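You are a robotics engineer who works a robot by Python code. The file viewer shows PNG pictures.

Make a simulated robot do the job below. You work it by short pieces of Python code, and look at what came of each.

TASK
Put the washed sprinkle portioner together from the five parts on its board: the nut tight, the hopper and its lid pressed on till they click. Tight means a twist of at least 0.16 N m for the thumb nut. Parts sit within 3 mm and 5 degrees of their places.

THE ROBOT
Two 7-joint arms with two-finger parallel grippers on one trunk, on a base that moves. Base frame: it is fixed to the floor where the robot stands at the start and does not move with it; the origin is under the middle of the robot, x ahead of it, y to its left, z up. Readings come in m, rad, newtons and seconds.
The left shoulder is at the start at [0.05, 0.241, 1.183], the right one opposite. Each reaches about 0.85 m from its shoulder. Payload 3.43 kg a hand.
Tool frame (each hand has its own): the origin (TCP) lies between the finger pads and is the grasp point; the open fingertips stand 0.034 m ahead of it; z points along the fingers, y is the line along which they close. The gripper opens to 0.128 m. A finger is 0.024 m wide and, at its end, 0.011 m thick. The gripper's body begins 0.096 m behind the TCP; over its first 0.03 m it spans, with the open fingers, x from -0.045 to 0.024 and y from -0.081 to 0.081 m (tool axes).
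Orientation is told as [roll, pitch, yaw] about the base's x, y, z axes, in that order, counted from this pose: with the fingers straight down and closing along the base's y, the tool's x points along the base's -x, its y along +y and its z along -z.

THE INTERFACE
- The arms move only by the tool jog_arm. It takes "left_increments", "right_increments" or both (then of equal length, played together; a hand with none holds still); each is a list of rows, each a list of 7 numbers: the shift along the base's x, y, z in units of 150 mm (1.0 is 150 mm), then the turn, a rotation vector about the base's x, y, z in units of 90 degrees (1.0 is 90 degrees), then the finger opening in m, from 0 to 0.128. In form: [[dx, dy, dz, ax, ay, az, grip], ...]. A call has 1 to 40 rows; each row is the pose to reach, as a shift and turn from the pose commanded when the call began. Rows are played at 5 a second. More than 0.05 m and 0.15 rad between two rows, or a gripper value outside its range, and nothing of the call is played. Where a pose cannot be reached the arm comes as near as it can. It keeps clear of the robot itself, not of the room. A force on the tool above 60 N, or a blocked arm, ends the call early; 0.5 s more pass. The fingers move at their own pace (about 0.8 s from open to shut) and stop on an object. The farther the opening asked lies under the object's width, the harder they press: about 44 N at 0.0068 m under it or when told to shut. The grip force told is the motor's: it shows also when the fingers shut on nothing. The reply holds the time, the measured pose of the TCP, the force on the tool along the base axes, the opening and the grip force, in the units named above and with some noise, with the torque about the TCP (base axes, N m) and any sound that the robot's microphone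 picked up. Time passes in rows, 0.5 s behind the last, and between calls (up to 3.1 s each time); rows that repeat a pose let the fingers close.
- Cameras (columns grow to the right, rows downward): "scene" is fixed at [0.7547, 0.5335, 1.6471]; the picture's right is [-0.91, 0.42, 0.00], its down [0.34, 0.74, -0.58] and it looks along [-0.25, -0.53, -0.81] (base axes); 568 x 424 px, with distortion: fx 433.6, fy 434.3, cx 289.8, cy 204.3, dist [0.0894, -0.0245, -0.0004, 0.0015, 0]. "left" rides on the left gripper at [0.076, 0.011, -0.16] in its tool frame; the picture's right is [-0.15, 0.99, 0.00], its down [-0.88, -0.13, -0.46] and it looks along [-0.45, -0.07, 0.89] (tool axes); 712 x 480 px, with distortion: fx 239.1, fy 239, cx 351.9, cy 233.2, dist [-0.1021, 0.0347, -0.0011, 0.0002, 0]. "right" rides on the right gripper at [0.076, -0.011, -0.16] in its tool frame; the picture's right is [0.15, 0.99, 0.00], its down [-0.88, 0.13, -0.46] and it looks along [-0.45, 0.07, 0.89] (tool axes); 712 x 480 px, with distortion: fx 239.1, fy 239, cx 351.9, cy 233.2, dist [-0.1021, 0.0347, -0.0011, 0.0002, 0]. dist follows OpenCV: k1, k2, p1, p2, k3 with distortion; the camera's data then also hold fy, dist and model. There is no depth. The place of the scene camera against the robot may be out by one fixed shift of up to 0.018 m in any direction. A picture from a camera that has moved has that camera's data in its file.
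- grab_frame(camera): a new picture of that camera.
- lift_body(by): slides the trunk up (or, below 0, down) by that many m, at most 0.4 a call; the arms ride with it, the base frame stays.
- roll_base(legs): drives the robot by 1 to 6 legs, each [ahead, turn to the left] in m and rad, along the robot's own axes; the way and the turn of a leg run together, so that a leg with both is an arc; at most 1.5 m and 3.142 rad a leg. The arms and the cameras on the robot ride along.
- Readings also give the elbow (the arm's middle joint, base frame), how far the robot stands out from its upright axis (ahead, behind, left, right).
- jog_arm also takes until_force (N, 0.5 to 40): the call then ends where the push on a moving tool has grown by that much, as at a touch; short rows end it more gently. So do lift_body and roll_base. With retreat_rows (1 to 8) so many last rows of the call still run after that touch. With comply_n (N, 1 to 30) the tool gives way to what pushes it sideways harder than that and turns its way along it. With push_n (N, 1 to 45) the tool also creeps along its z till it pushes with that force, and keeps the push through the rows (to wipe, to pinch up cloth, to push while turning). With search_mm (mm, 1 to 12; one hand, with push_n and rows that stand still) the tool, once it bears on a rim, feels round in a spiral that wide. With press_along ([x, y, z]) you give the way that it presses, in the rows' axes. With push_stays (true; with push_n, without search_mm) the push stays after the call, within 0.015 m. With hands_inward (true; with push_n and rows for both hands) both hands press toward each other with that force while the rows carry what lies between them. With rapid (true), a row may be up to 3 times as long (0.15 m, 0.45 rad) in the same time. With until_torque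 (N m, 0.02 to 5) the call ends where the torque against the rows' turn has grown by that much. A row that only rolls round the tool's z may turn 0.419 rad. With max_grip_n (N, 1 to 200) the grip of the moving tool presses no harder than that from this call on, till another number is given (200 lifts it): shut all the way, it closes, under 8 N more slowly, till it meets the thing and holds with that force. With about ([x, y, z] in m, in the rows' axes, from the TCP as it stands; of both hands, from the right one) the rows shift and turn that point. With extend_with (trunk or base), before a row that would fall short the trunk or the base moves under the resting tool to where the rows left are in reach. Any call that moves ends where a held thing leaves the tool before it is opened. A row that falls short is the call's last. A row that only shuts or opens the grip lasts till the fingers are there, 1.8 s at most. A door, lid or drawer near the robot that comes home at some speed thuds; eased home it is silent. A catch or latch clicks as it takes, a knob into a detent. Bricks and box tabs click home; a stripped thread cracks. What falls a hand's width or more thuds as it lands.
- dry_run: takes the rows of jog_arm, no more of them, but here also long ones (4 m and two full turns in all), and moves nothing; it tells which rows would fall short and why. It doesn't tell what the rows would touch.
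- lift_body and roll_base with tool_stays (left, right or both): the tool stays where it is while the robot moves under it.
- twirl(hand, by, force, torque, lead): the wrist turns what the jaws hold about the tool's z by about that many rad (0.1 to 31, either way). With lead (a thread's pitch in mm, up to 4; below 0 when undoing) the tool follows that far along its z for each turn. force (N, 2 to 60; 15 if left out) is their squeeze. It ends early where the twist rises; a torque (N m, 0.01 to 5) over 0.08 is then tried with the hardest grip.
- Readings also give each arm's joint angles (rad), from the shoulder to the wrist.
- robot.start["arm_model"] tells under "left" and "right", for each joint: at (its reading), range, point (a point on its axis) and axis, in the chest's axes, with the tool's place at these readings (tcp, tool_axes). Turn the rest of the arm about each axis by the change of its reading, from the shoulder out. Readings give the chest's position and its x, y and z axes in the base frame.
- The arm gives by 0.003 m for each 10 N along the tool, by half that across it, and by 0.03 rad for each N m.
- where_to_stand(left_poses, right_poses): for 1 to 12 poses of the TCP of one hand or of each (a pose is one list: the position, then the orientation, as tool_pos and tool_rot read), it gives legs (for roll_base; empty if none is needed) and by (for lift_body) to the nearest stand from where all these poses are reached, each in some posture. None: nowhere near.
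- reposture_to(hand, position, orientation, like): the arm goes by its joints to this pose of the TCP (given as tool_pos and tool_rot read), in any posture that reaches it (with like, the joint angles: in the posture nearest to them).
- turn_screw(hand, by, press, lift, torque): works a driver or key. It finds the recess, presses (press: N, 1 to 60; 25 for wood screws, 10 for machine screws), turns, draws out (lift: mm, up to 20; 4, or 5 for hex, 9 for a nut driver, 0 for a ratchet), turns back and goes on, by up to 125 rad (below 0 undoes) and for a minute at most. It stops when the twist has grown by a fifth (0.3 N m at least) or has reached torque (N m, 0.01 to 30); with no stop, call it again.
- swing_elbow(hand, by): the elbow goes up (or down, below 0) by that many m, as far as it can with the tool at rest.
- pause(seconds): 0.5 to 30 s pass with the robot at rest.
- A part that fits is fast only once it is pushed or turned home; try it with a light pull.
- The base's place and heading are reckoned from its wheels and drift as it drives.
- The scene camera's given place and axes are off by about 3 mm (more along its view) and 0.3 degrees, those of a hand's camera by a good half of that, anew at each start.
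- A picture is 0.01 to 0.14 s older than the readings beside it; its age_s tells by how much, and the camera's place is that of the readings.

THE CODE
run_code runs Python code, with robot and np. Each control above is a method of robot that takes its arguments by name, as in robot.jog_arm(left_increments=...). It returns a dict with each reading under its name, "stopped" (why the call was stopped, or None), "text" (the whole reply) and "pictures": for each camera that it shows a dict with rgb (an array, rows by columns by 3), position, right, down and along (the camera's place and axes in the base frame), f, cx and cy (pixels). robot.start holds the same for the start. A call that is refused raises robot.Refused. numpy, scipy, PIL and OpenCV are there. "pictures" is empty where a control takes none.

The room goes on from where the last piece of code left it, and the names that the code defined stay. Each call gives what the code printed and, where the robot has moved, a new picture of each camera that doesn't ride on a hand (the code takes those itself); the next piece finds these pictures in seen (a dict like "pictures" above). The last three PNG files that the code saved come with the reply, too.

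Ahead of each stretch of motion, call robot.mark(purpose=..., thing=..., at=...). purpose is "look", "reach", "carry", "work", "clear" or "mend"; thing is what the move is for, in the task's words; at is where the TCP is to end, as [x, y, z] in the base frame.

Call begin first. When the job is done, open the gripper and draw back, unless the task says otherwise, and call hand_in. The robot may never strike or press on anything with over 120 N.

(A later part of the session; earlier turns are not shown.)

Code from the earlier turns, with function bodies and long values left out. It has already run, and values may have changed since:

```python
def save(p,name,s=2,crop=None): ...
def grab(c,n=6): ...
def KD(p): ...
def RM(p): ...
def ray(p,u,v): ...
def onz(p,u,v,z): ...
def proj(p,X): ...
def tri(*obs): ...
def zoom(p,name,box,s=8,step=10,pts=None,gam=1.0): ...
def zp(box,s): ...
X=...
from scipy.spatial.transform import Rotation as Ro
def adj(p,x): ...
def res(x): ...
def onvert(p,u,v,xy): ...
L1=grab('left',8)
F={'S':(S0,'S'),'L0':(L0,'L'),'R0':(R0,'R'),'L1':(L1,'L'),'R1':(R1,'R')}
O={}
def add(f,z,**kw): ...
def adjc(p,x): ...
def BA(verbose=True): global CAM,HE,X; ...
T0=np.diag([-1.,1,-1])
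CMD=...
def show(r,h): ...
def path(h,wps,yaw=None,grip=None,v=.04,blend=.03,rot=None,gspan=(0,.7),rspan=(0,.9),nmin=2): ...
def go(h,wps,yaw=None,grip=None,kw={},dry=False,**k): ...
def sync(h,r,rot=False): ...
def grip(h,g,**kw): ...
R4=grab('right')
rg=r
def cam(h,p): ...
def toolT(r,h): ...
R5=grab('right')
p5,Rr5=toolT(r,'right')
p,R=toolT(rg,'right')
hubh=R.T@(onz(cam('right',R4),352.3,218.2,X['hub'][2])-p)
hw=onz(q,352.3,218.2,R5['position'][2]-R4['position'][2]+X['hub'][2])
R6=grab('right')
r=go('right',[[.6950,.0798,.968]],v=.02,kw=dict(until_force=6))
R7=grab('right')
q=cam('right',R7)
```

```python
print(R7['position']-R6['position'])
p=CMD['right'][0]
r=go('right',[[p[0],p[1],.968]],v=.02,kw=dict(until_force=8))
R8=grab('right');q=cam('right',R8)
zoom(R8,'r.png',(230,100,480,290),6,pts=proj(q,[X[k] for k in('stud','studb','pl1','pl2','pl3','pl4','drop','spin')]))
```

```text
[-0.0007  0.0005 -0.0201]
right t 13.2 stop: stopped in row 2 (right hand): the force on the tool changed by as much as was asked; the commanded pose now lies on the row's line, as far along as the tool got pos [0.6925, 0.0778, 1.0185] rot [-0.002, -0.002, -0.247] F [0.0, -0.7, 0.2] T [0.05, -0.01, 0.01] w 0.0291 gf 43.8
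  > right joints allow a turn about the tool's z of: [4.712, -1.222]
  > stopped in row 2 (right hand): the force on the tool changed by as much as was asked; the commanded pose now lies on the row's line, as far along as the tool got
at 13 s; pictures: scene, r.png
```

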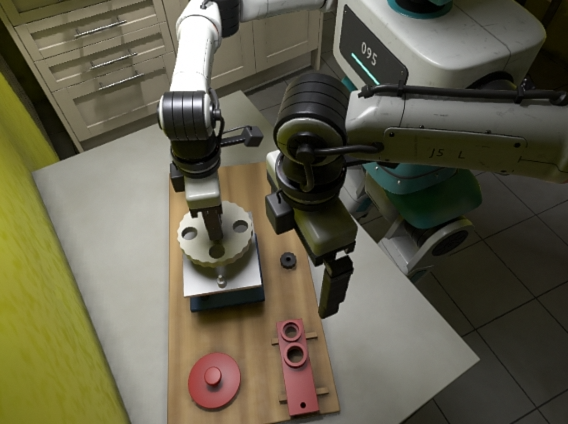

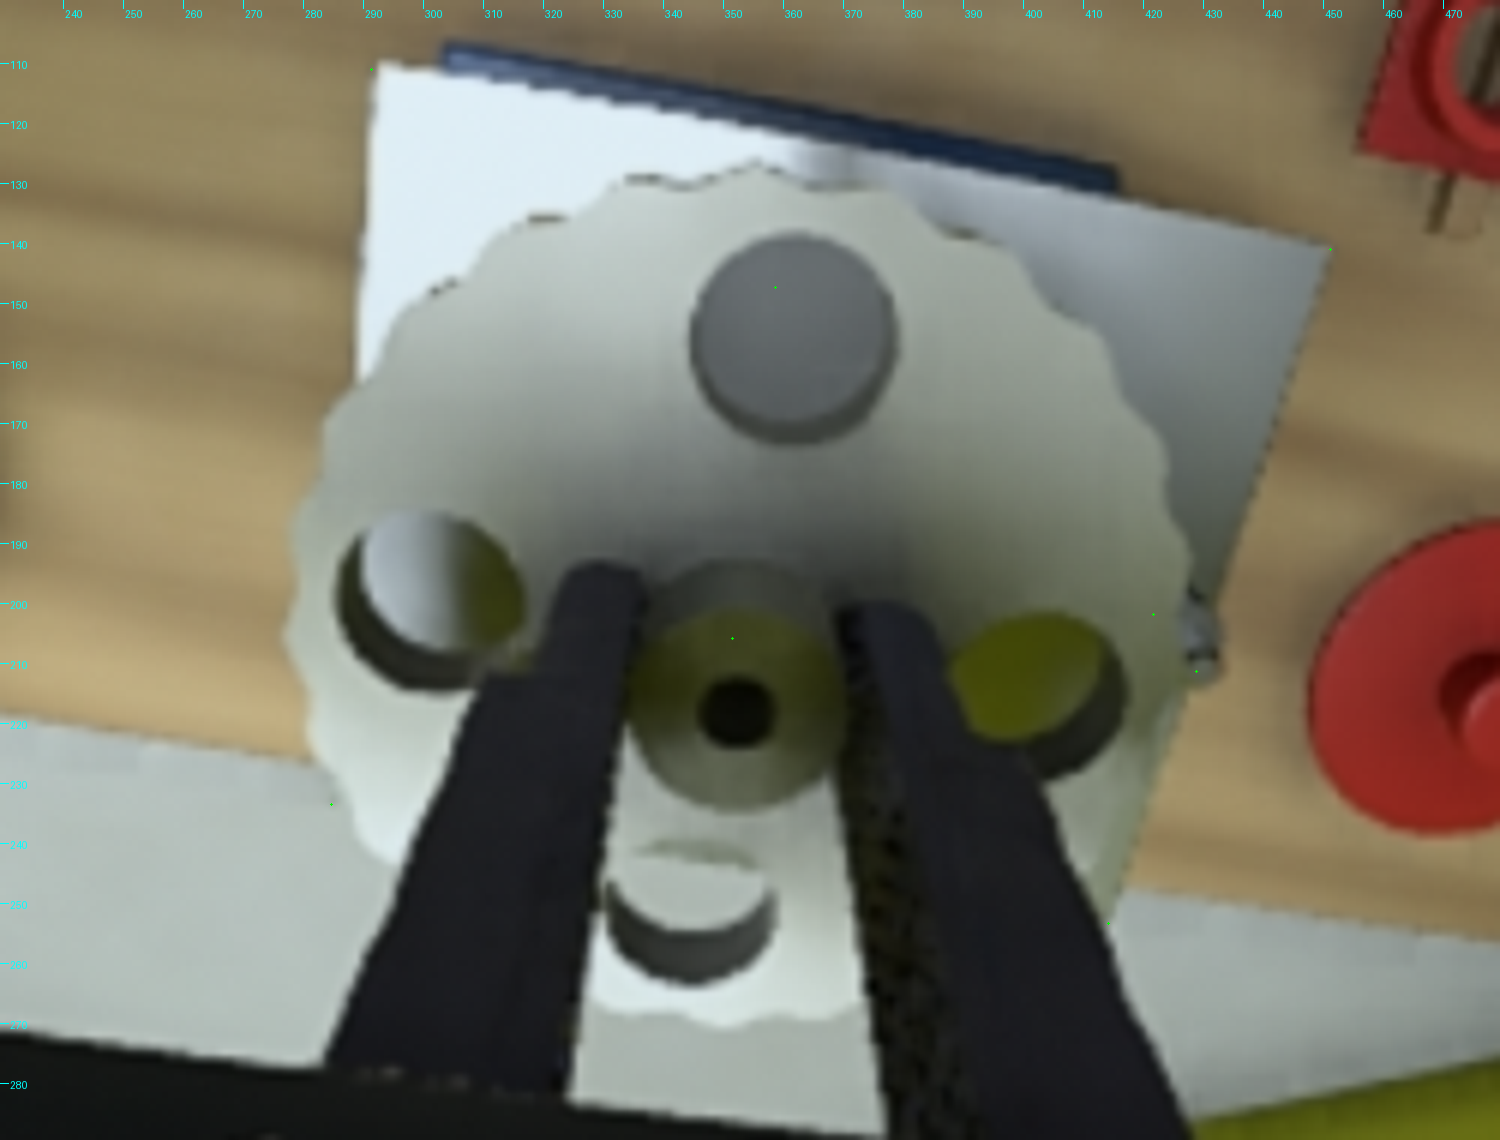

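```python
robot.mark(purpose='work',thing='portioning wheel',at=[.694,.079,.975])
r=robot.jog_arm(right_increments=[[0,0,0,0,0,0,0.0]]*3,push_n=8,search_mm=4);sync('right',r);show(r,'right')
R9=grab('right');q=cam('right',R9);print(R9['position']-R8['position'])
zoom(R9,'r.png',(230,100,480,290),6,pts=proj(q,[X[k] for k in('stud','studb','pl1','pl2','pl3','pl4','drop','spin')]))
```

```text
right t 21.5 stop: stopped in row 3 (right hand): it sank and bears again, or is held from two sides; the commanded pose is now the measured one pos [0.6916, 0.0793, 0.9762] rot [0.002, -0.001, -0.253] F [0.1, 1.6, -2.0] T [0.05, -0.01, 0.02] w 0.0291 gf 43.8
  > right joints allow a turn about the tool's z of: [4.712, -1.222]
  > the right tool went since the first touch: [-0.0007, -0.0002, -0.0406]
  > stopped in row 3 (right hand): it sank and bears again, or is held from two sides; the commanded pose is now the measured one
[-0.0003 -0.0004 -0.04  ]
at 22 s; pictures: scene, r.png
```

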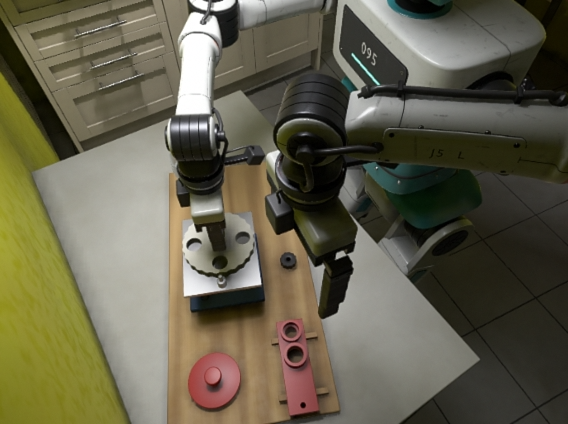

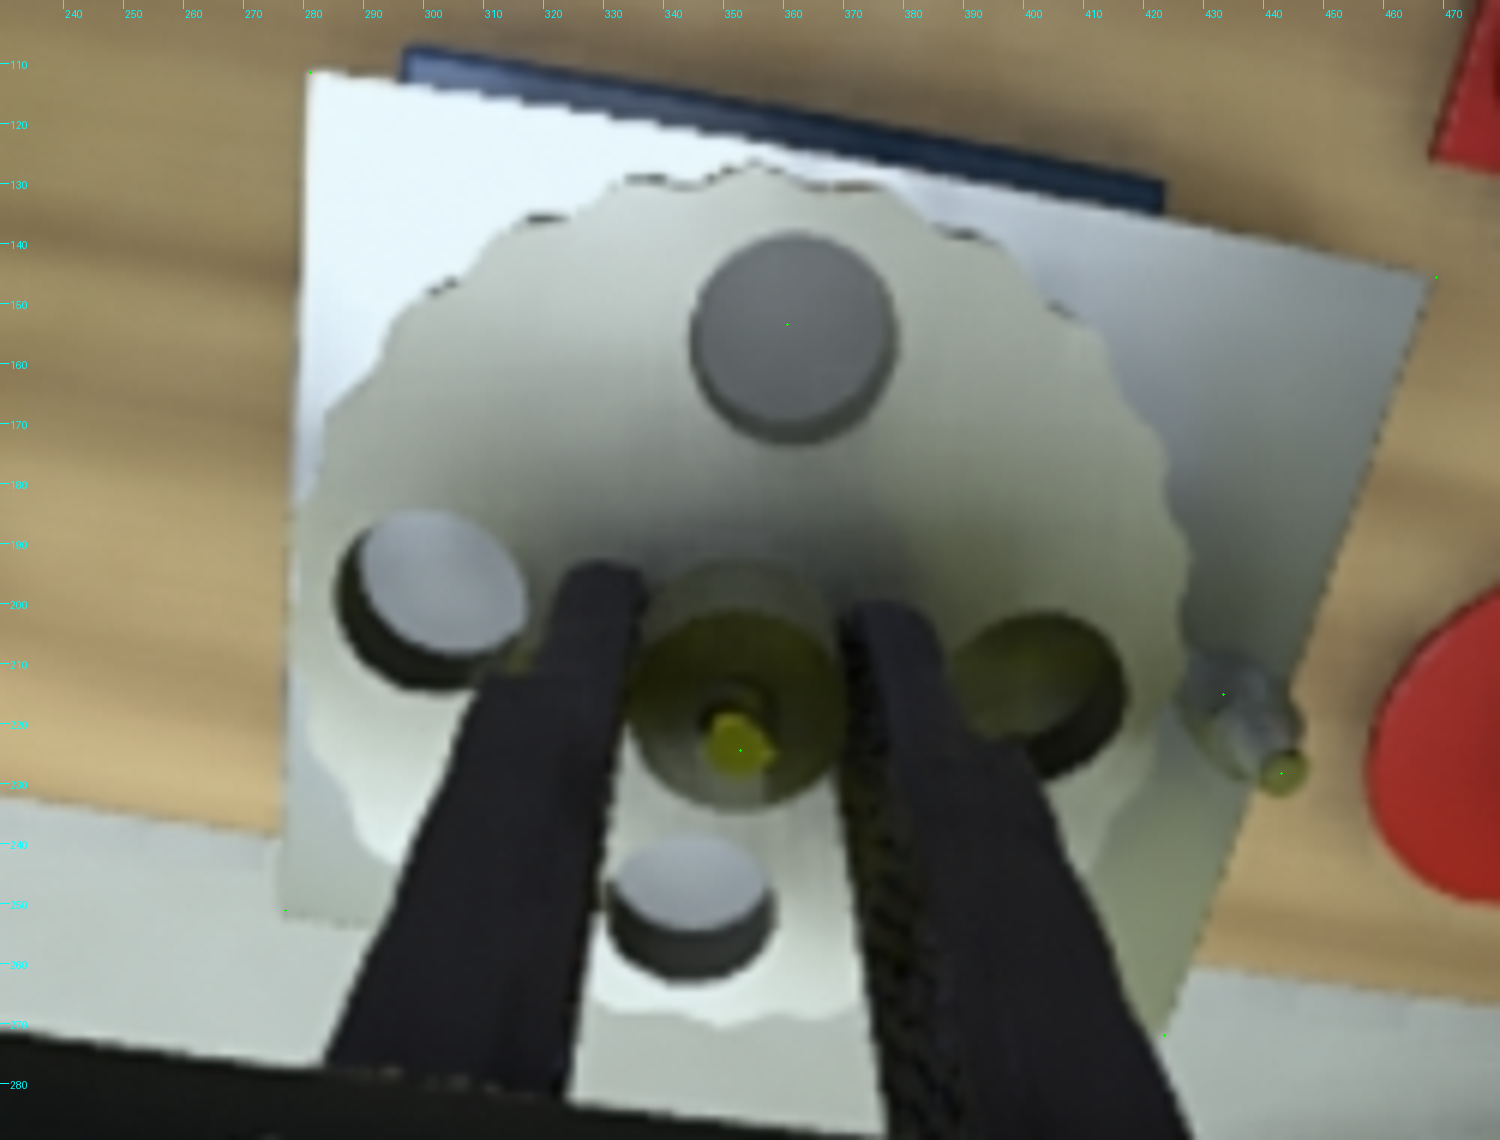

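```python
def go2(a,b,dry=False,delay=(0,0)):
    (ra,ea),(rb,eb)=path('left',**a),path('right',**b)
    ra=[[0,0,0,0,0,0,CMD['left'][2]]]*delay[0]+ra;rb=[[0,0,0,0,0,0,CMD['right'][2]]]*delay[1]+rb
    n=max(len(ra),len(rb));ra+=[ra[-1]]*(n-len(ra));rb+=[rb[-1]]*(n-len(rb))
    t=robot.dry_run(left_increments=ra,right_increments=rb)['text'];print(n,t)
    if dry or 'every row is in reach' not in t: return
    r=robot.jog_arm(left_increments=ra,right_increments=rb);CMD['left']=ea;CMD['right']=eb
    if r['stopped']: sync('left',r,True);sync('right',r,True)
    show(r,'left');show(r,'right');return r
sync('right',r,True);p=CMD['right'][0].copy()
robot.mark(purpose='clear',thing='portioning wheel',at=[.674,-.153,1.04])
r=grip('right',.05)
r=go('right',[[p[0],p[1],1.045],[.674,-.153,1.04]],yaw=-.25,grip=.12,gspan=(.2,.9),blend=.03)
robot.mark(purpose='reach',thing='red bridge',at=[.637,.303,.863])
go('left',[[.637,.303,1.0],[.637,.303,.905]],yaw=-1.841,grip=.07,dry=True)
R10=grab('right');save(R10,'r.png',2)
```

```text
right t 22.3 stop: None pos [0.6918, 0.0792, 0.9763] rot [0.002, -0.001, -0.253] F [-1.2, 1.1, 0.4] T [-0.03, -0.03, 0.05] w 0.0503 gf 0.0
  > right joints allow a turn about the tool's z of: [4.712, -1.222]
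right t 25.1 stop: None pos [0.6744, -0.154, 1.0401] rot [0.0, 0.007, -0.254] F [-0.2, 0.4, -0.8] T [0.01, -0.03, 0.0] w 0.1206 gf 0.2
  > right joints allow a turn about the tool's z of: [4.887, -1.222]
every row is in reach
at 25 s; pictures: scene, r.png
```

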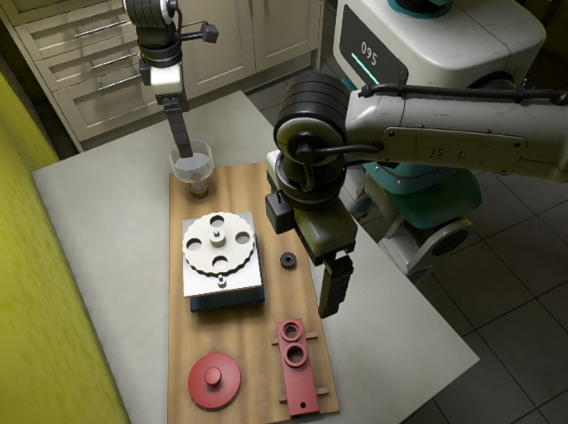

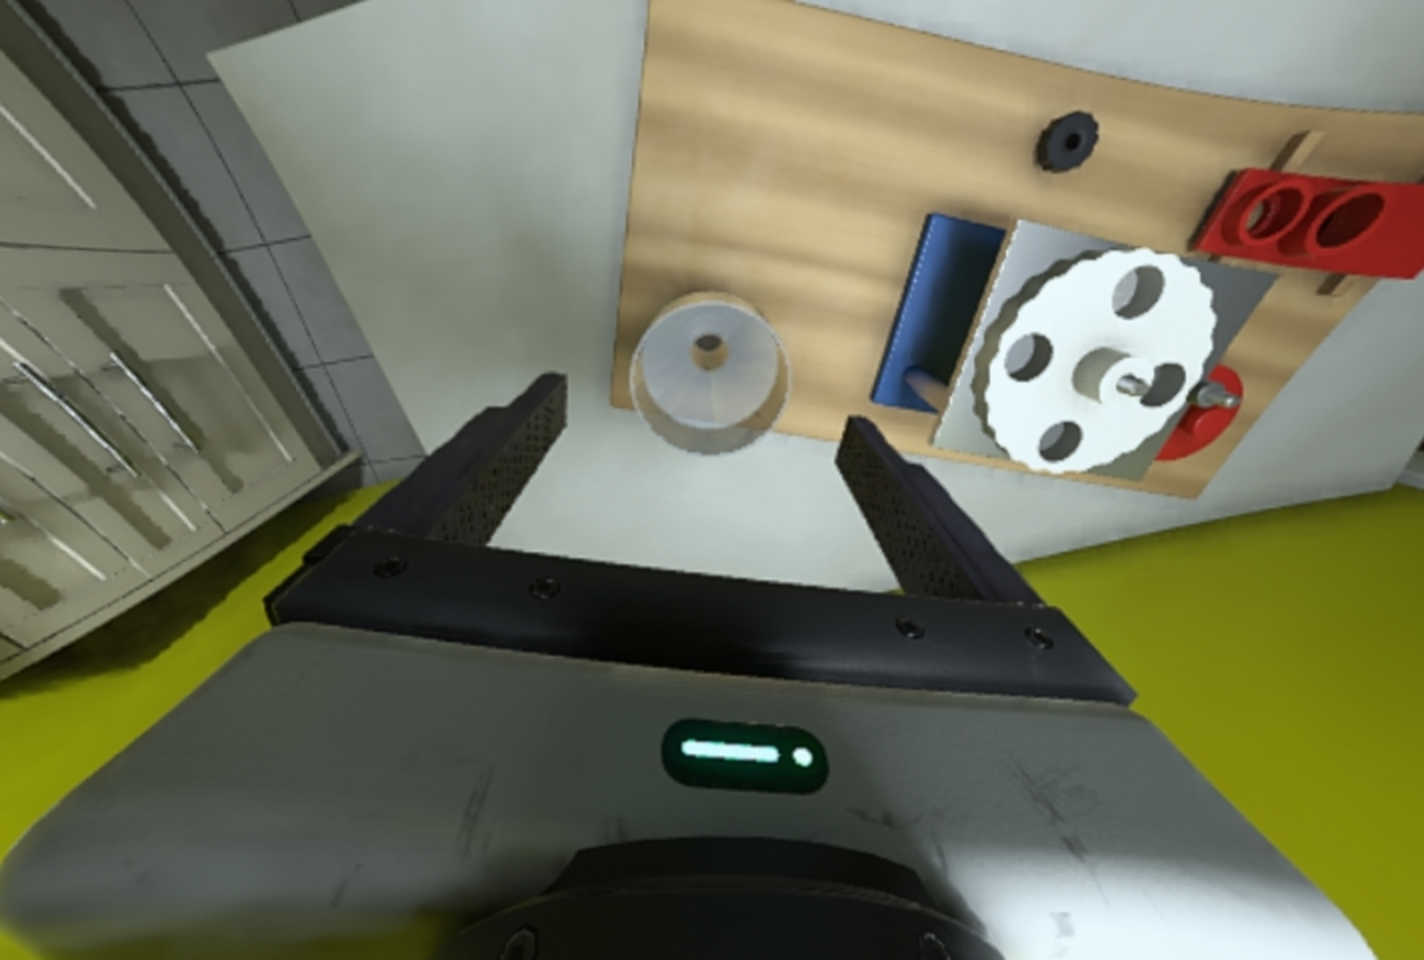

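```python
S10=grab('scene',8);L10=grab('left',8)
zoom(S10,'s.png',(170,200,280,310),10)
q=cam('right',R10)
zoom(R10,'r.png',(455,95,655,255),8,pts=proj(q,[X[k] for k in('stud','studb','pl1','pl2','pl3','pl4','drop','spin')]))
zoom(L10,'l.png',(195,165,315,270),10)
```

```text
at 25 s; pictures: s.png, r.png, l.png
```

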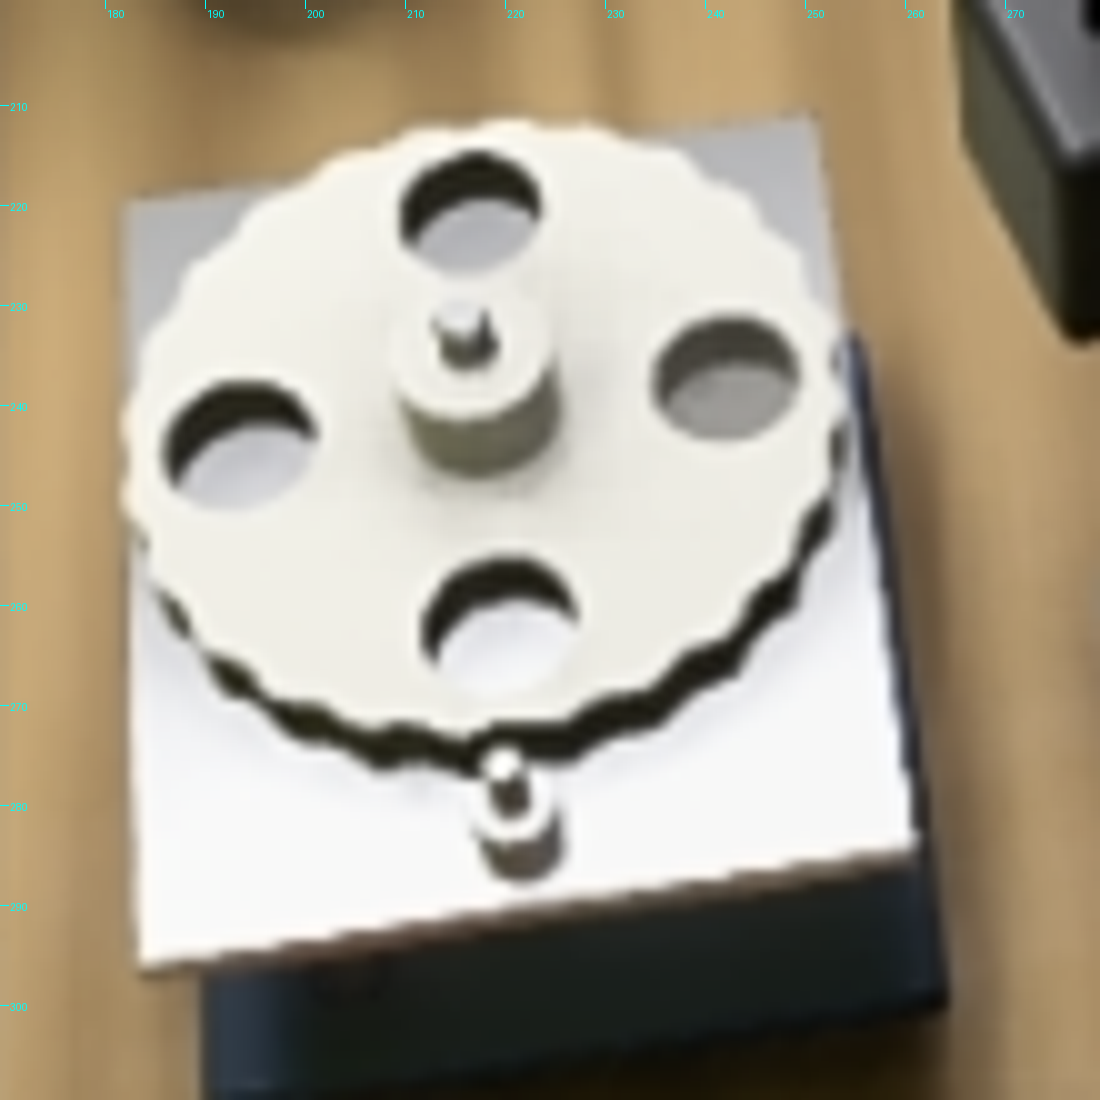

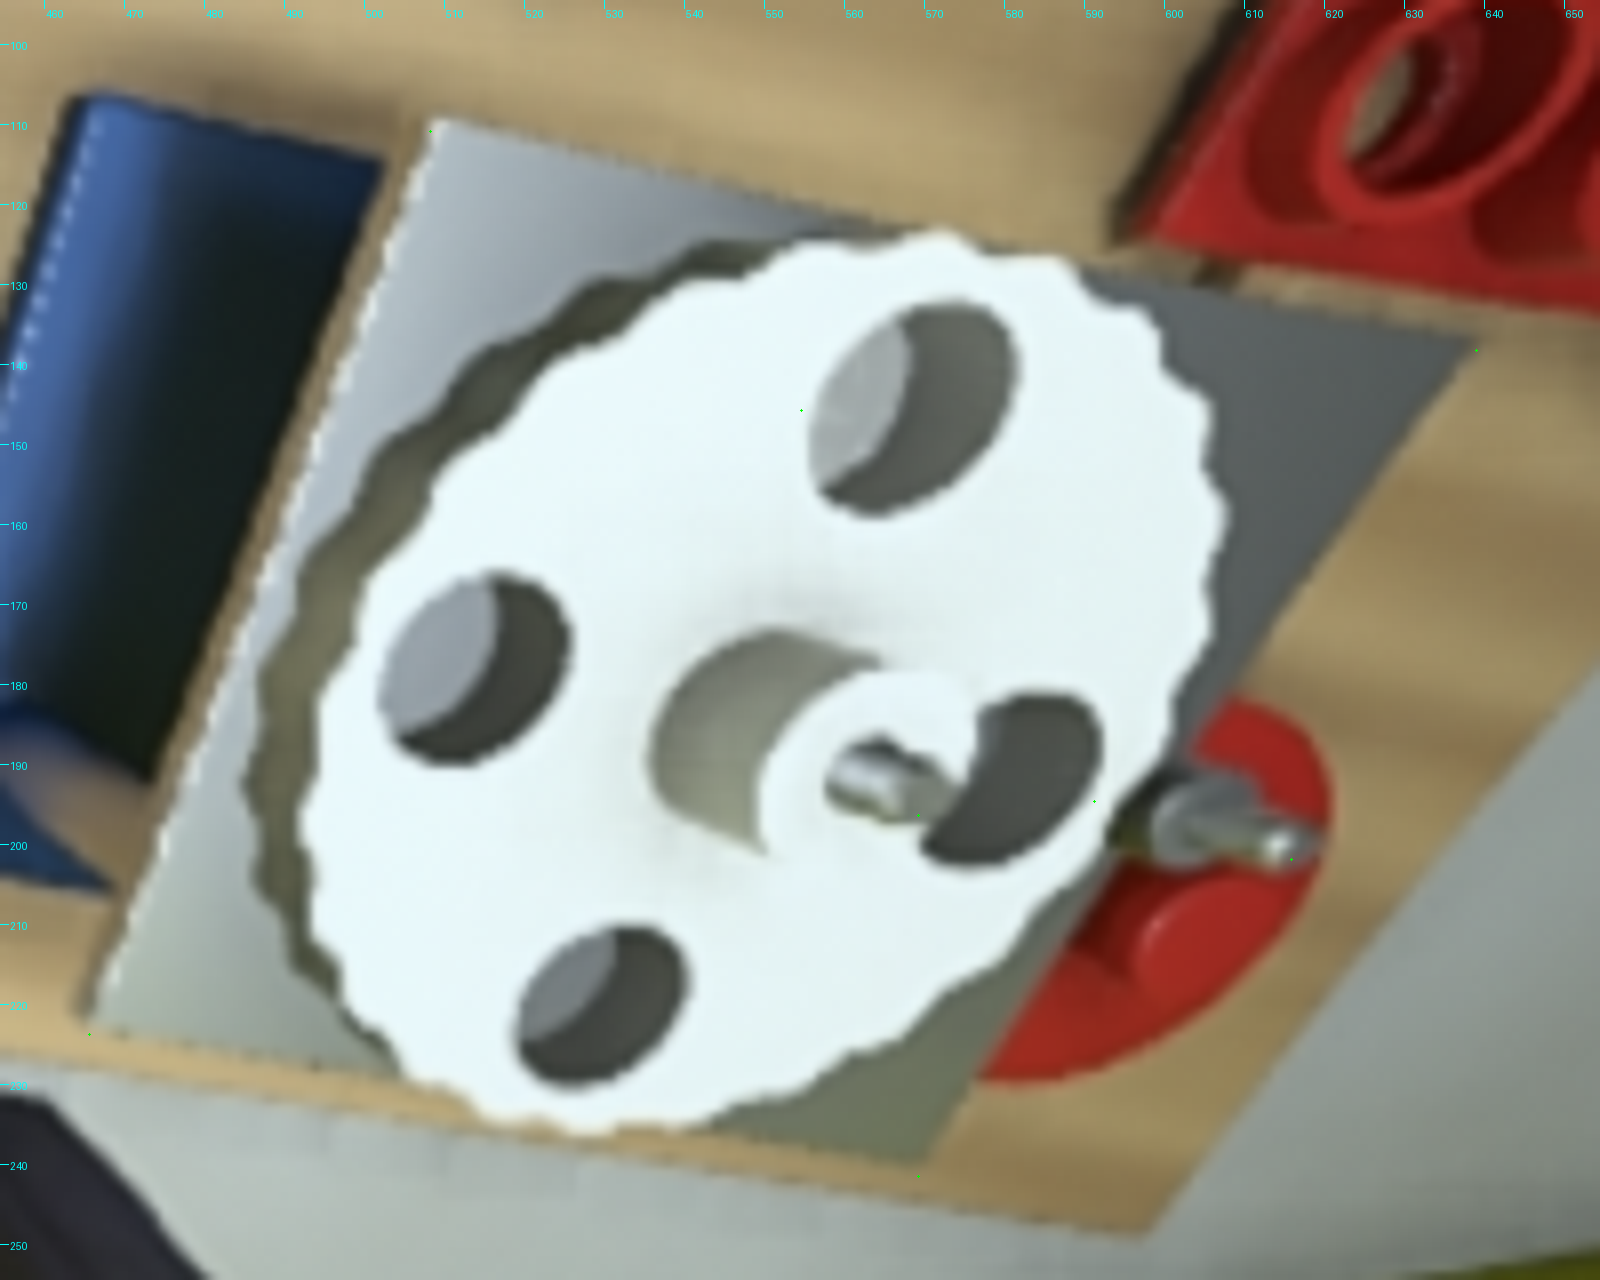

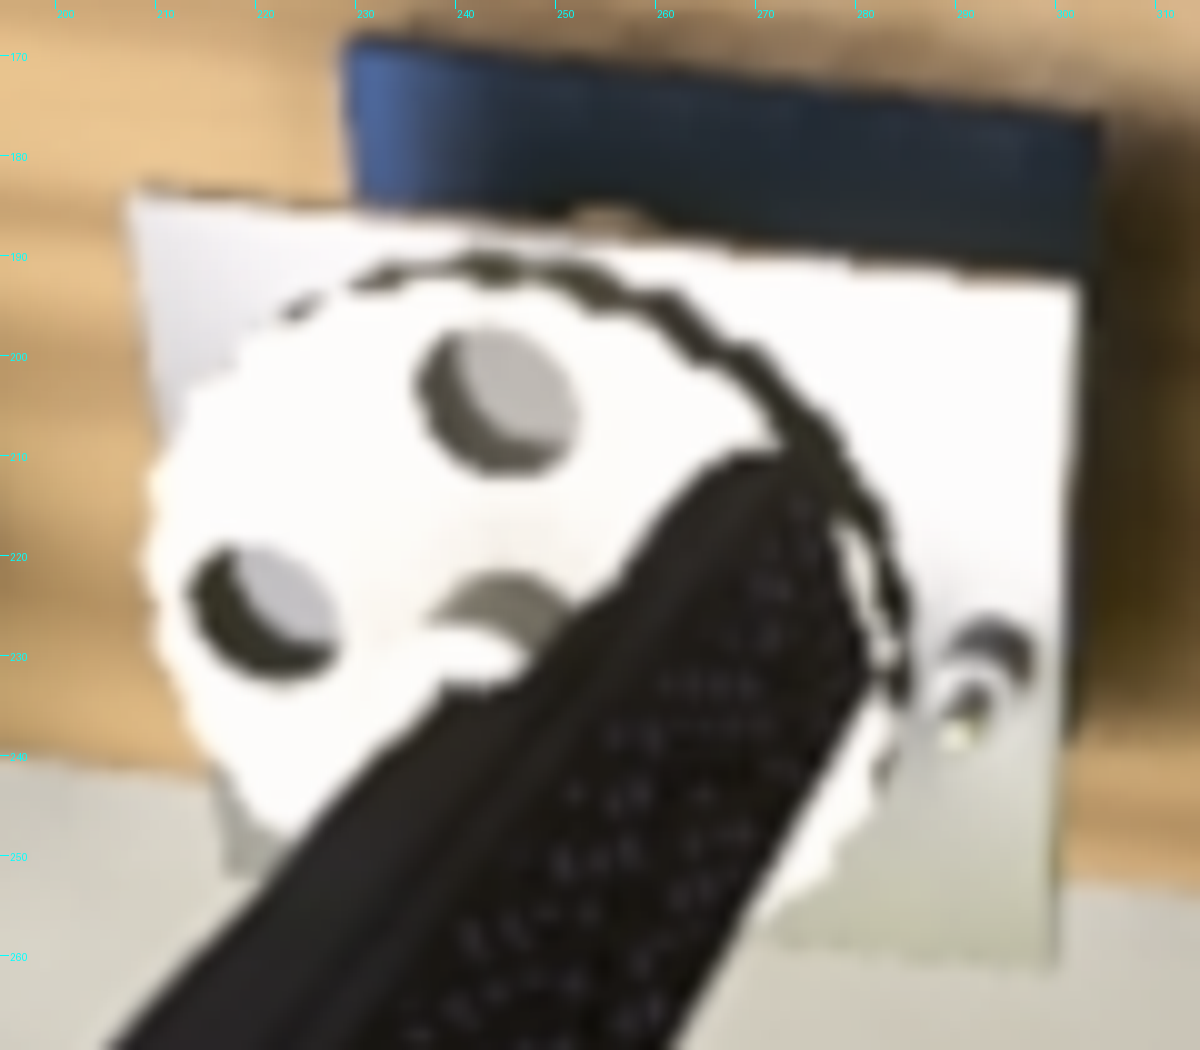

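```python
F['R10']=(R10,'R');F['R9']=(R9,'R')
add('S',zp((170,200),10),w1=(725,379),w2=(470,213),w4=(240,445),w3=(500,623),sh=(512,800))
add('R10',zp((455,95),8),w1=(914,409),w2=(476,668),w4=(601,1007),w3=(1011,780),pl2=(436,118),pl1=(1480,337),pl3=(93,1024),pl4=(923,1164),corner4=(1147,1236),sh=(1207,822),stud=(1290,848))
add('L1',zp((195,165),10),w1=(497,405),w2=(263,615),sh=(969,700))
add('R9',zp((230,100),6),pl2=(309,70),pl1=(1433,277),pl3=(281,916),stud=(1282,774),spin=(737,745),w1=(794,339),w2=(431,600),w4=(690,910))
BA(False)
for k in('w1','w2','w3','w4','sh','pl1','spin','spinb','stud','studb','nut','bmid','bhole','bend','hub','h1','corner'):print(k,X[k])
robot.mark(purpose='reach',thing='red bridge',at=[.637,.303,.863])
r=go('left',[[.637,.303,1.0],[.637,.303,.905]],yaw=-1.841,grip=.07,blend=.05)
L11=grab('left');q=cam('left',L11)
zoom(L11,'l.png',(260,90,450,290),6,pts=proj(q,[X[k] for k in('b1','b2','b3','b4','bhole','bmid','bend')]))
save(L11,'l2.png',2)
```

```text
cost 71.87323531086037 {'left': array([-0.0008, -0.0001, -0.0001, -0.0009, -0.0004,  0.    ]), 'right': array([-0.0012,  0.0007,  0.0003,  0.0027,  0.001 ,  0.0037]), 'scene': array([-0.0007, -0.0123, -0.0006, -0.0007,  0.007 , -0.0012])} odo [ 0.004   0.0017 -0.0001]
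w1 [0.6491 0.0906 0.9387]
w2 [0.6803 0.0341 0.9381]
w3 [0.7055 0.1225 0.9387]
w4 [0.7372 0.0656 0.9379]
sh [0.7155 0.1562 0.9385]
pl1 [0.6518 0.1867 0.9198]
spin [0.6936 0.0779 0.971 ]
spinb [0.6941 0.0781 0.9202]
stud [0.7155 0.1558 0.9514]
studb [0.716  0.1567 0.9202]
nut [0.5641 0.1139 0.8276]
bmid [0.6375 0.303  0.8426]
bhole [0.6595 0.3812 0.8268]
bend [0.6252 0.2581 0.8388]
hub [ 0.5445 -0.0928  0.8516]
h1 [ 0.4991 -0.096   0.8288]
corner [ 0.4418 -0.1602  0.8091]
left t 29.8 stop: None pos [0.6369, 0.3034, 0.9049] rot [-0.002, -0.001, -1.843] F [0.4, 0.4, 0.6] T [-0.02, 0.0, 0.0] w 0.07 gf 0.0
  > left joints allow a turn about the tool's z of: [1.92, -4.189]
at 30 s; pictures: scene, l.png, l2.png
```

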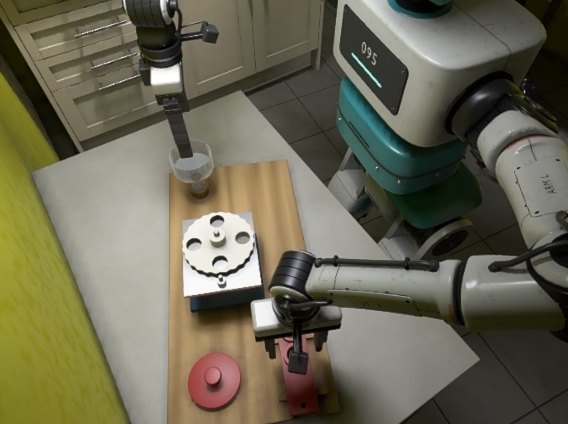

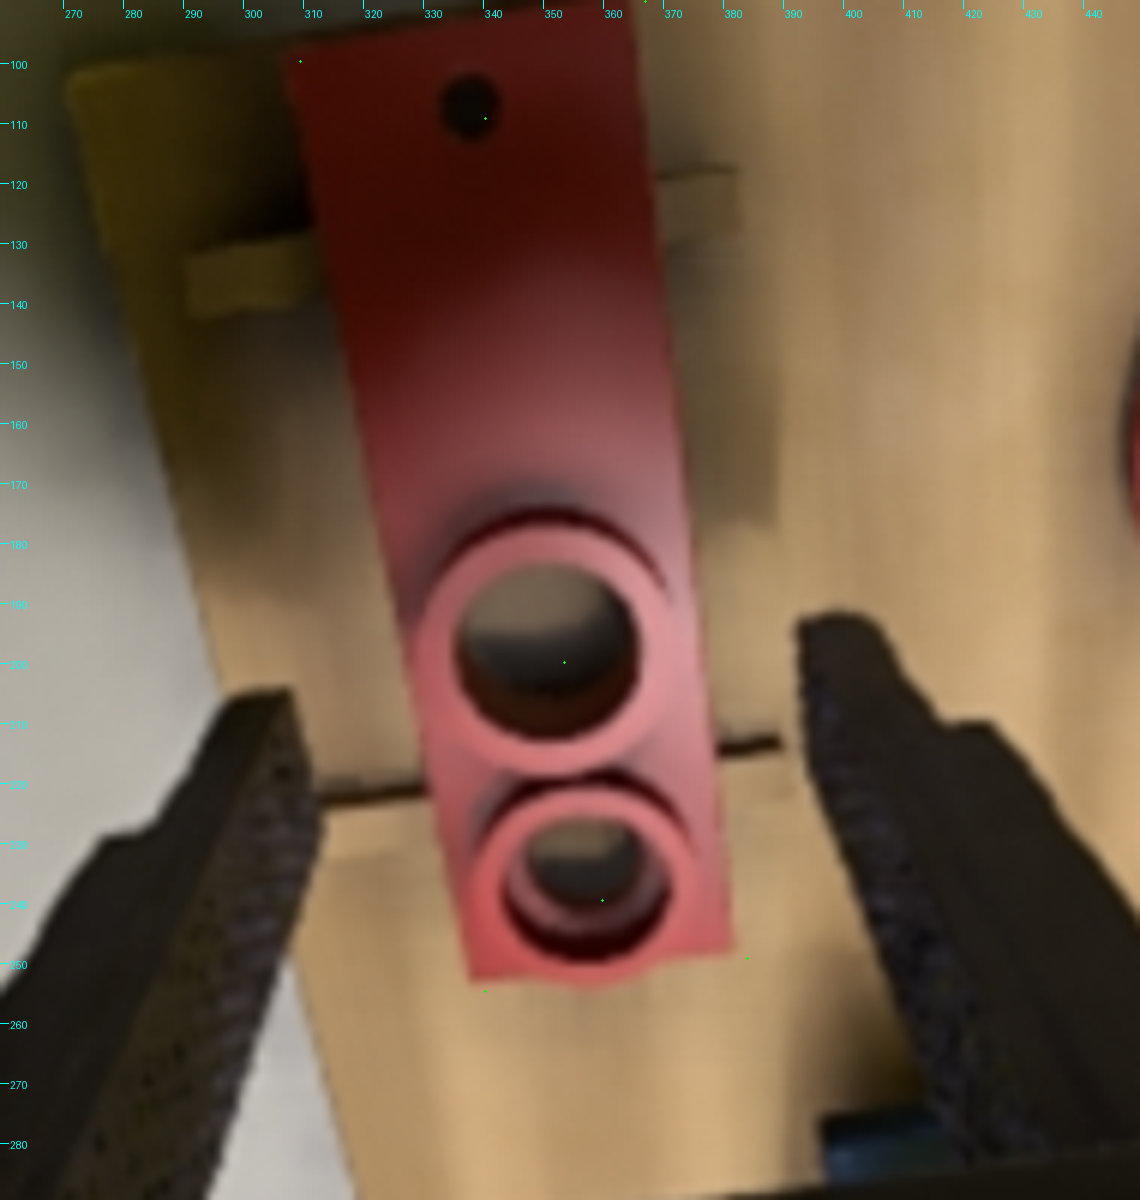

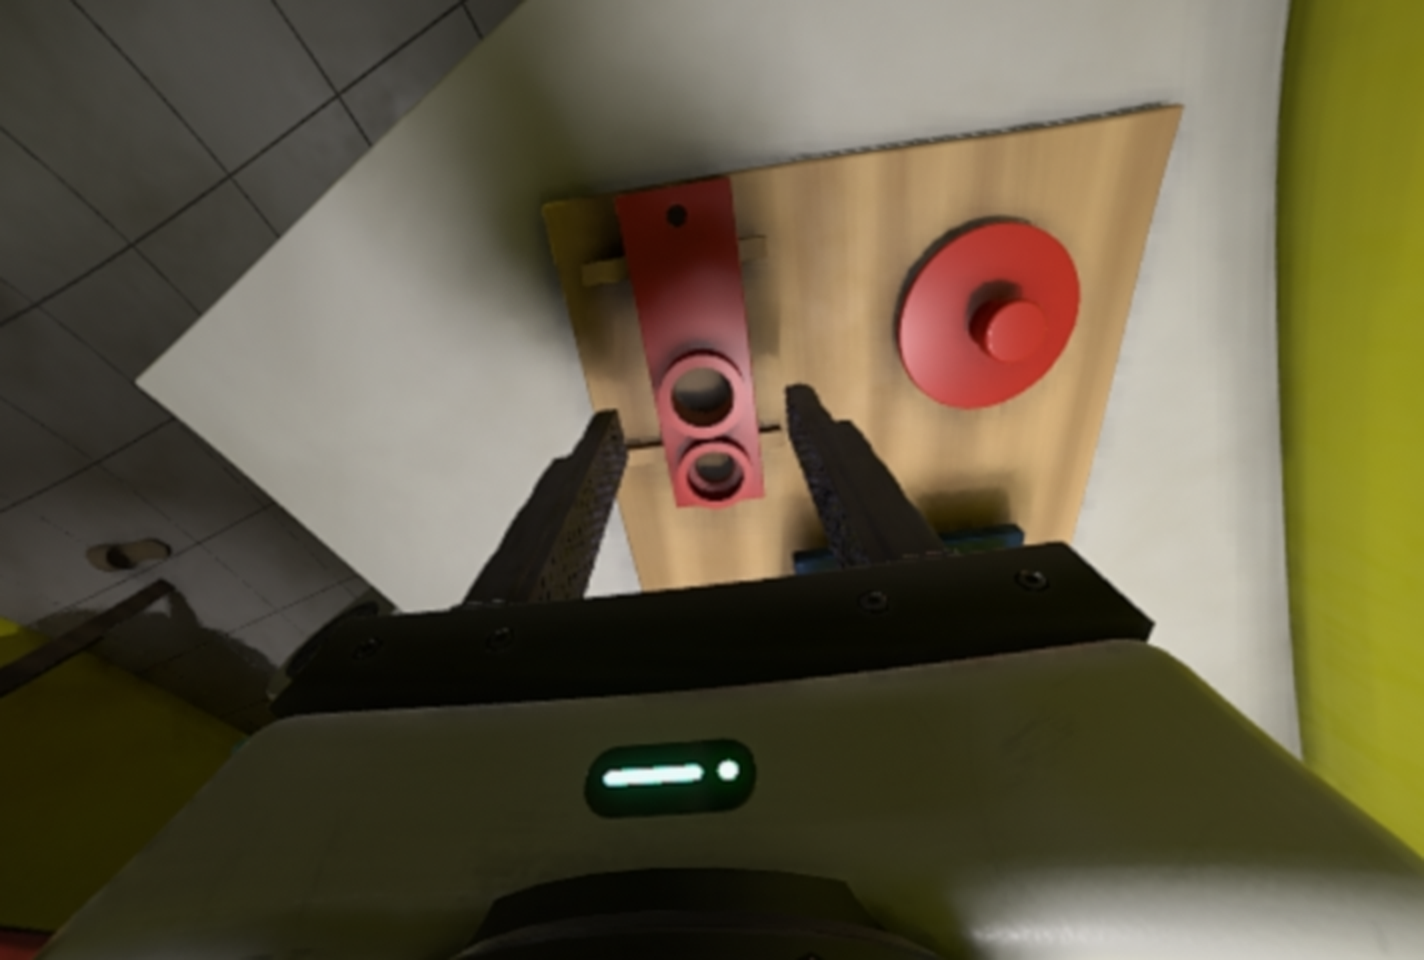

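```python
def camT(h):
    s=1 if h=='left' else -1
    pos=np.array([.0757,.011*s,-.160]);al=-pos/np.linalg.norm(pos)
    az=np.array([-.0757,-.0111*s,0]);az/=np.linalg.norm(az);al=az*.4558+np.array([0,0,.8901])
    ri=np.cross(az,[0,0,1.]);dn=np.cross(al,ri);return pos,np.array([ri,dn,al]).T
print(camT('left')[1].T)
def tcp(h,p):
    pos,Rc=camT(h);Rt=RM(p)@Rc.T;return p['position']-Rt@pos,Ro.from_matrix(Rt@T0).as_euler('xyz')
print(tcp('left',L11),tcp('left',L1),tcp('right',R9),tcp('right',R4),tcp('right',R10))
z=zp((260,90),6);F['L11']=(L11,'L')
add('L11',z,bmid=(549,654),bend=(587,890),bhole=(470,106),b1=(472,983),b2=(736,950),b3=(284,48))
add('L11',zp((0,0),2),corner2=(543,204),corner4=(1184,105),knob=(1016,332))
for zz in(0,.002):
    a={k:onz(L11,*O[k]['L11'],X[k][2]+zz) for k in('bmid','bend','bhole','b1','b3')};print(a)
    d=a['bhole']-a['bend'];print(np.linalg.norm(d[:2]),np.degrees(np.arctan2(d[1],d[0])))
    d=a['bhole']-a['bmid'];print(np.linalg.norm(d[:2]),np.degrees(np.arctan2(d[1],d[0])))
    d=a['b3']-a['b1'];print(np.linalg.norm(d[:2]),np.degrees(np.arctan2(d[1],d[0])))
print('ring ID',np.linalg.norm(onz(L11,*z(455,660),.8426)-onz(L11,*z(642,646),.8426)),'OD',np.linalg.norm(onz(L11,*z(418,662),.8426)-onz(L11,*z(680,642),.8426)),'sock',np.linalg.norm(onz(L11,*z(501,893),.8388)-onz(L11,*z(673,885),.8388)))
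```

```text
[[-0.1451  0.9894  0.    ]
 [-0.8807 -0.1291 -0.4558]
 [-0.451  -0.0661  0.8901]]
(array([0.6373, 0.3036, 0.9033]), array([-0.0013, -0.0011, -1.8452])) (array([0.6168, 0.2799, 1.15  ]), array([-0.0016,  0.0014, -0.0053])) (array([0.6927, 0.0786, 0.9784]), array([-0.0009,  0.0003, -0.2514])) (array([ 0.5435, -0.0898,  0.8672]), array([-0.0002,  0.0012,  0.0995])) (array([ 0.6729, -0.1522,  1.0402]), array([-0.0008,  0.0076, -0.2514]))
{'bmid': array([0.6368, 0.305 , 0.8426]), 'bend': array([0.6244, 0.261 , 0.8388]), 'bhole': array([0.659 , 0.3835, 0.8268]), 'b1': array([0.5935, 0.2452, 0.8267]), 'b3': array([0.6374, 0.4021, 0.8267])}
0.12722377451434005 74.24060714256522
0.08150931319582055 74.2030768171647
0.16287942145825007 74.35382771510709
{'bmid': array([0.6371, 0.3057, 0.8446]), 'bend': array([0.6248, 0.262 , 0.8408]), 'bhole': array([0.659 , 0.3834, 0.8288]), 'b1': array([0.5941, 0.2463, 0.8287]), 'b3': array([0.6377, 0.4018, 0.8287])}
0.12609291674089526 74.24307993885012
0.08077448604211328 74.20823895652985
0.16150216514812366 74.3538214371777
ring ID 0.03023662480386103 OD 0.04237162807362992 sock 0.030583097664061077
at 30 s; pictures: none, as the robot has not moved
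```

```python
def resync(h,p): CMD[h][0]=tcp(h,p)[0]
resync('left',L11)
robot.mark(purpose='reach',thing='red bridge',at=[.6367,.3047,.863])
r=go('left',[[.6367,.3047,.863]],v=.02,grip=.06)
r=grip('left',0.0)
L12=grab('left');print(tcp('left',L12))
zoom(L12,'l.png',(260,70,450,290),6)
```

```text
left t 31.1 stop: None pos [0.6375, 0.3033, 0.8636] rot [-0.003, -0.001, -1.843] F [0.8, -0.2, -0.5] T [0.0, -0.01, 0.03] w 0.0601 gf 0.1
  > left joints allow a turn about the tool's z of: [1.92, -4.189]
left t 32.0 stop: None pos [0.6375, 0.3035, 0.8634] rot [-0.003, -0.001, -1.843] F [0.4, -0.5, -0.7] T [-0.01, 0.0, 0.0] w 0.0391 gf 44.7
  > left joints allow a turn about the tool's z of: [1.92, -4.189]
(array([0.6378, 0.3046, 0.8613]), array([-0.0012,  0.0017, -1.8461]))
at 32 s; pictures: scene, l.png
```

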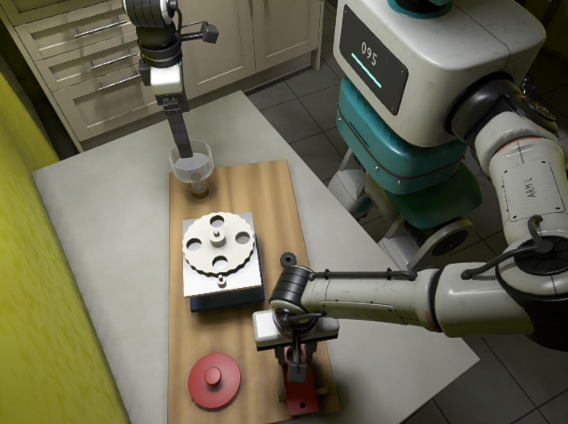

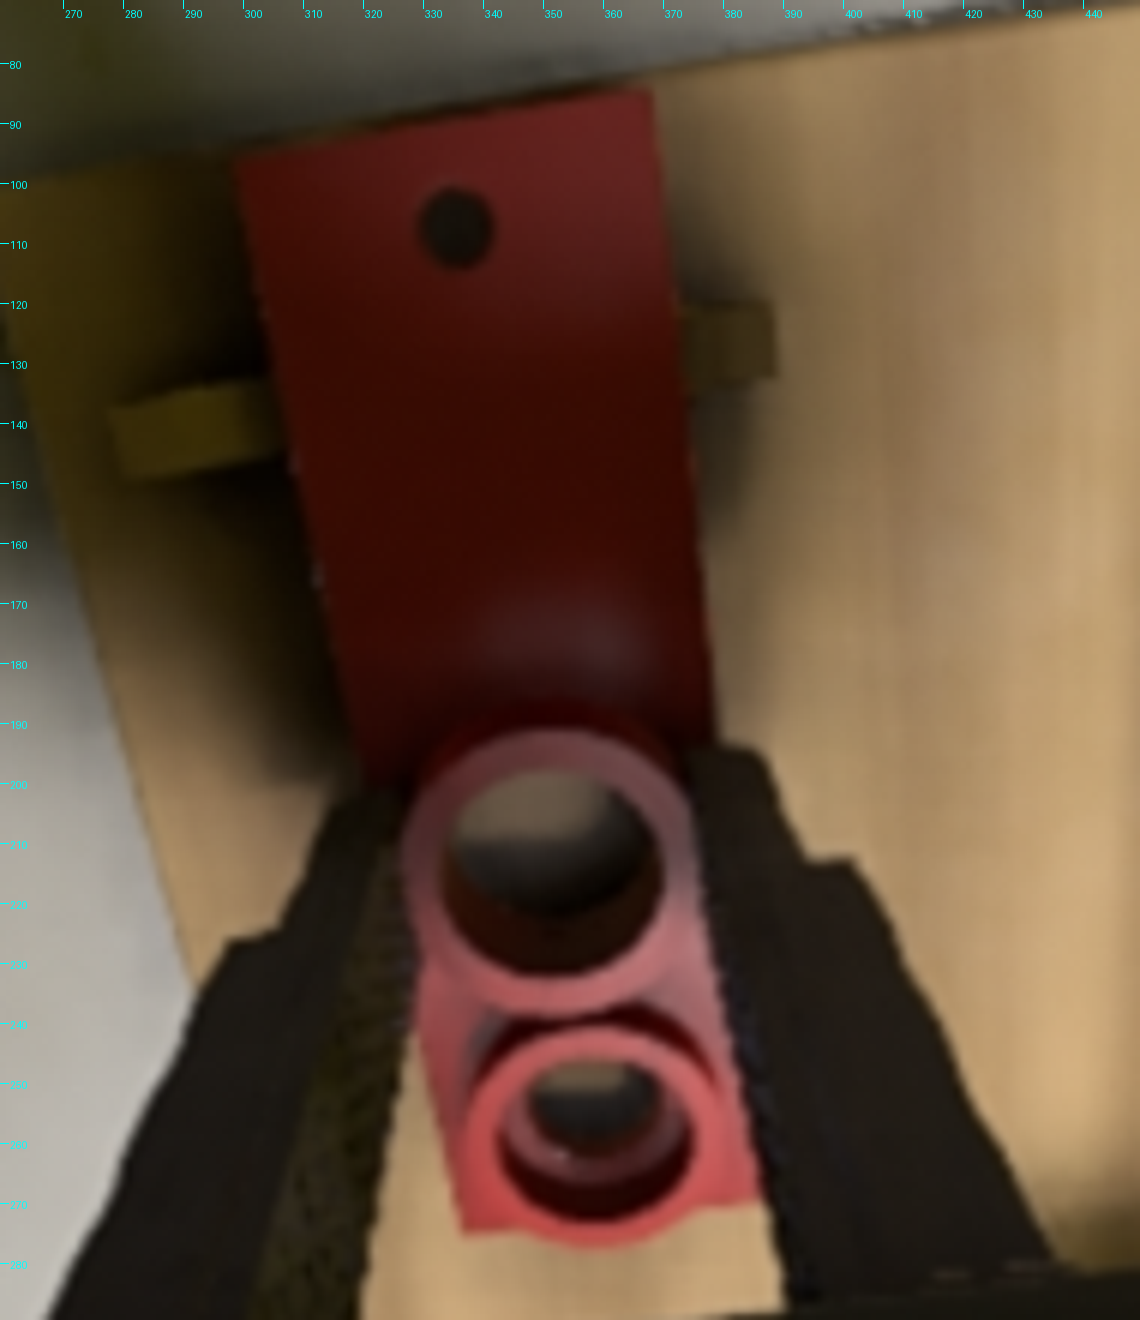

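```python
z=zp((260,70),6);BP=dict(bmid=z(553,876),bend=z(596,1141),bhole=z(457,228))
def inhand(h,p,w):
    t,e=tcp(h,p);return Ro.from_euler('xyz',e).inv().apply(w-t)
def fromhand(h,p,v):
    t,e=tcp(h,p);return t+Ro.from_euler('xyz',e).apply(v)
BH={k:inhand('left',L12,onz(L12,*BP[k],X[k][2]-.001)) for k in BP};print(BH)
resync('left',L12);p=CMD['left'][0].copy()
robot.mark(purpose='carry',thing='red bridge',at=[.6935,.079,.981])
go('left',[[p[0],p[1],1.025],[.6935,.0795,1.025]],dry=True)
r=go('left',[[p[0],p[1],1.025],[.6935,.0795,1.025]],blend=.05)
L13=grab('left');R13=grab('right');print(tcp('left',L13))
zoom(L13,'l.png',(240,70,480,290),6,pts=proj(L13,[X[k] for k in('stud','studb','pl1','pl2','pl3','pl4','w1','w4','spin')]),gam=.7)
zoom(R13,'r.png',(455,95,712,305),6)
```

```text
{'bmid': array([-0.0007, -0.0002, -0.0197]), 'bend': array([ 0.0451, -0.0003, -0.0234]), 'bhole': array([-0.0816, -0.0003, -0.0357])}
left hand would fall short: row 12, 13, 14, 15 (row 12: joint 1, 2 at its end (1 is at the shoulder); short by 0.025 m and 0.0 rad; another posture of the arm reaches the last pose; with extend_with the robot looks for a place from which the rows are in reach)
left t 34.8 stop: None pos [0.6763, 0.1405, 1.029] rot [0.004, 0.0, -1.841] F [-0.2, 0.2, -1.0] T [-0.04, 0.0, -0.04] w 0.0391 gf 43.8
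  > left hand out of reach, approached as far as the arm can: row 12 (row 12: joint 1, 2 at its end (1 is at the shoulder); short by 0.025 m and 0.0 rad)
  > left joints allow a turn about the tool's z of: [2.094, -3.665]
(array([0.6759, 0.1413, 1.026 ]), array([ 0.0021, -0.0018, -1.8417]))
at 35 s; pictures: scene, l.png, r.png
```

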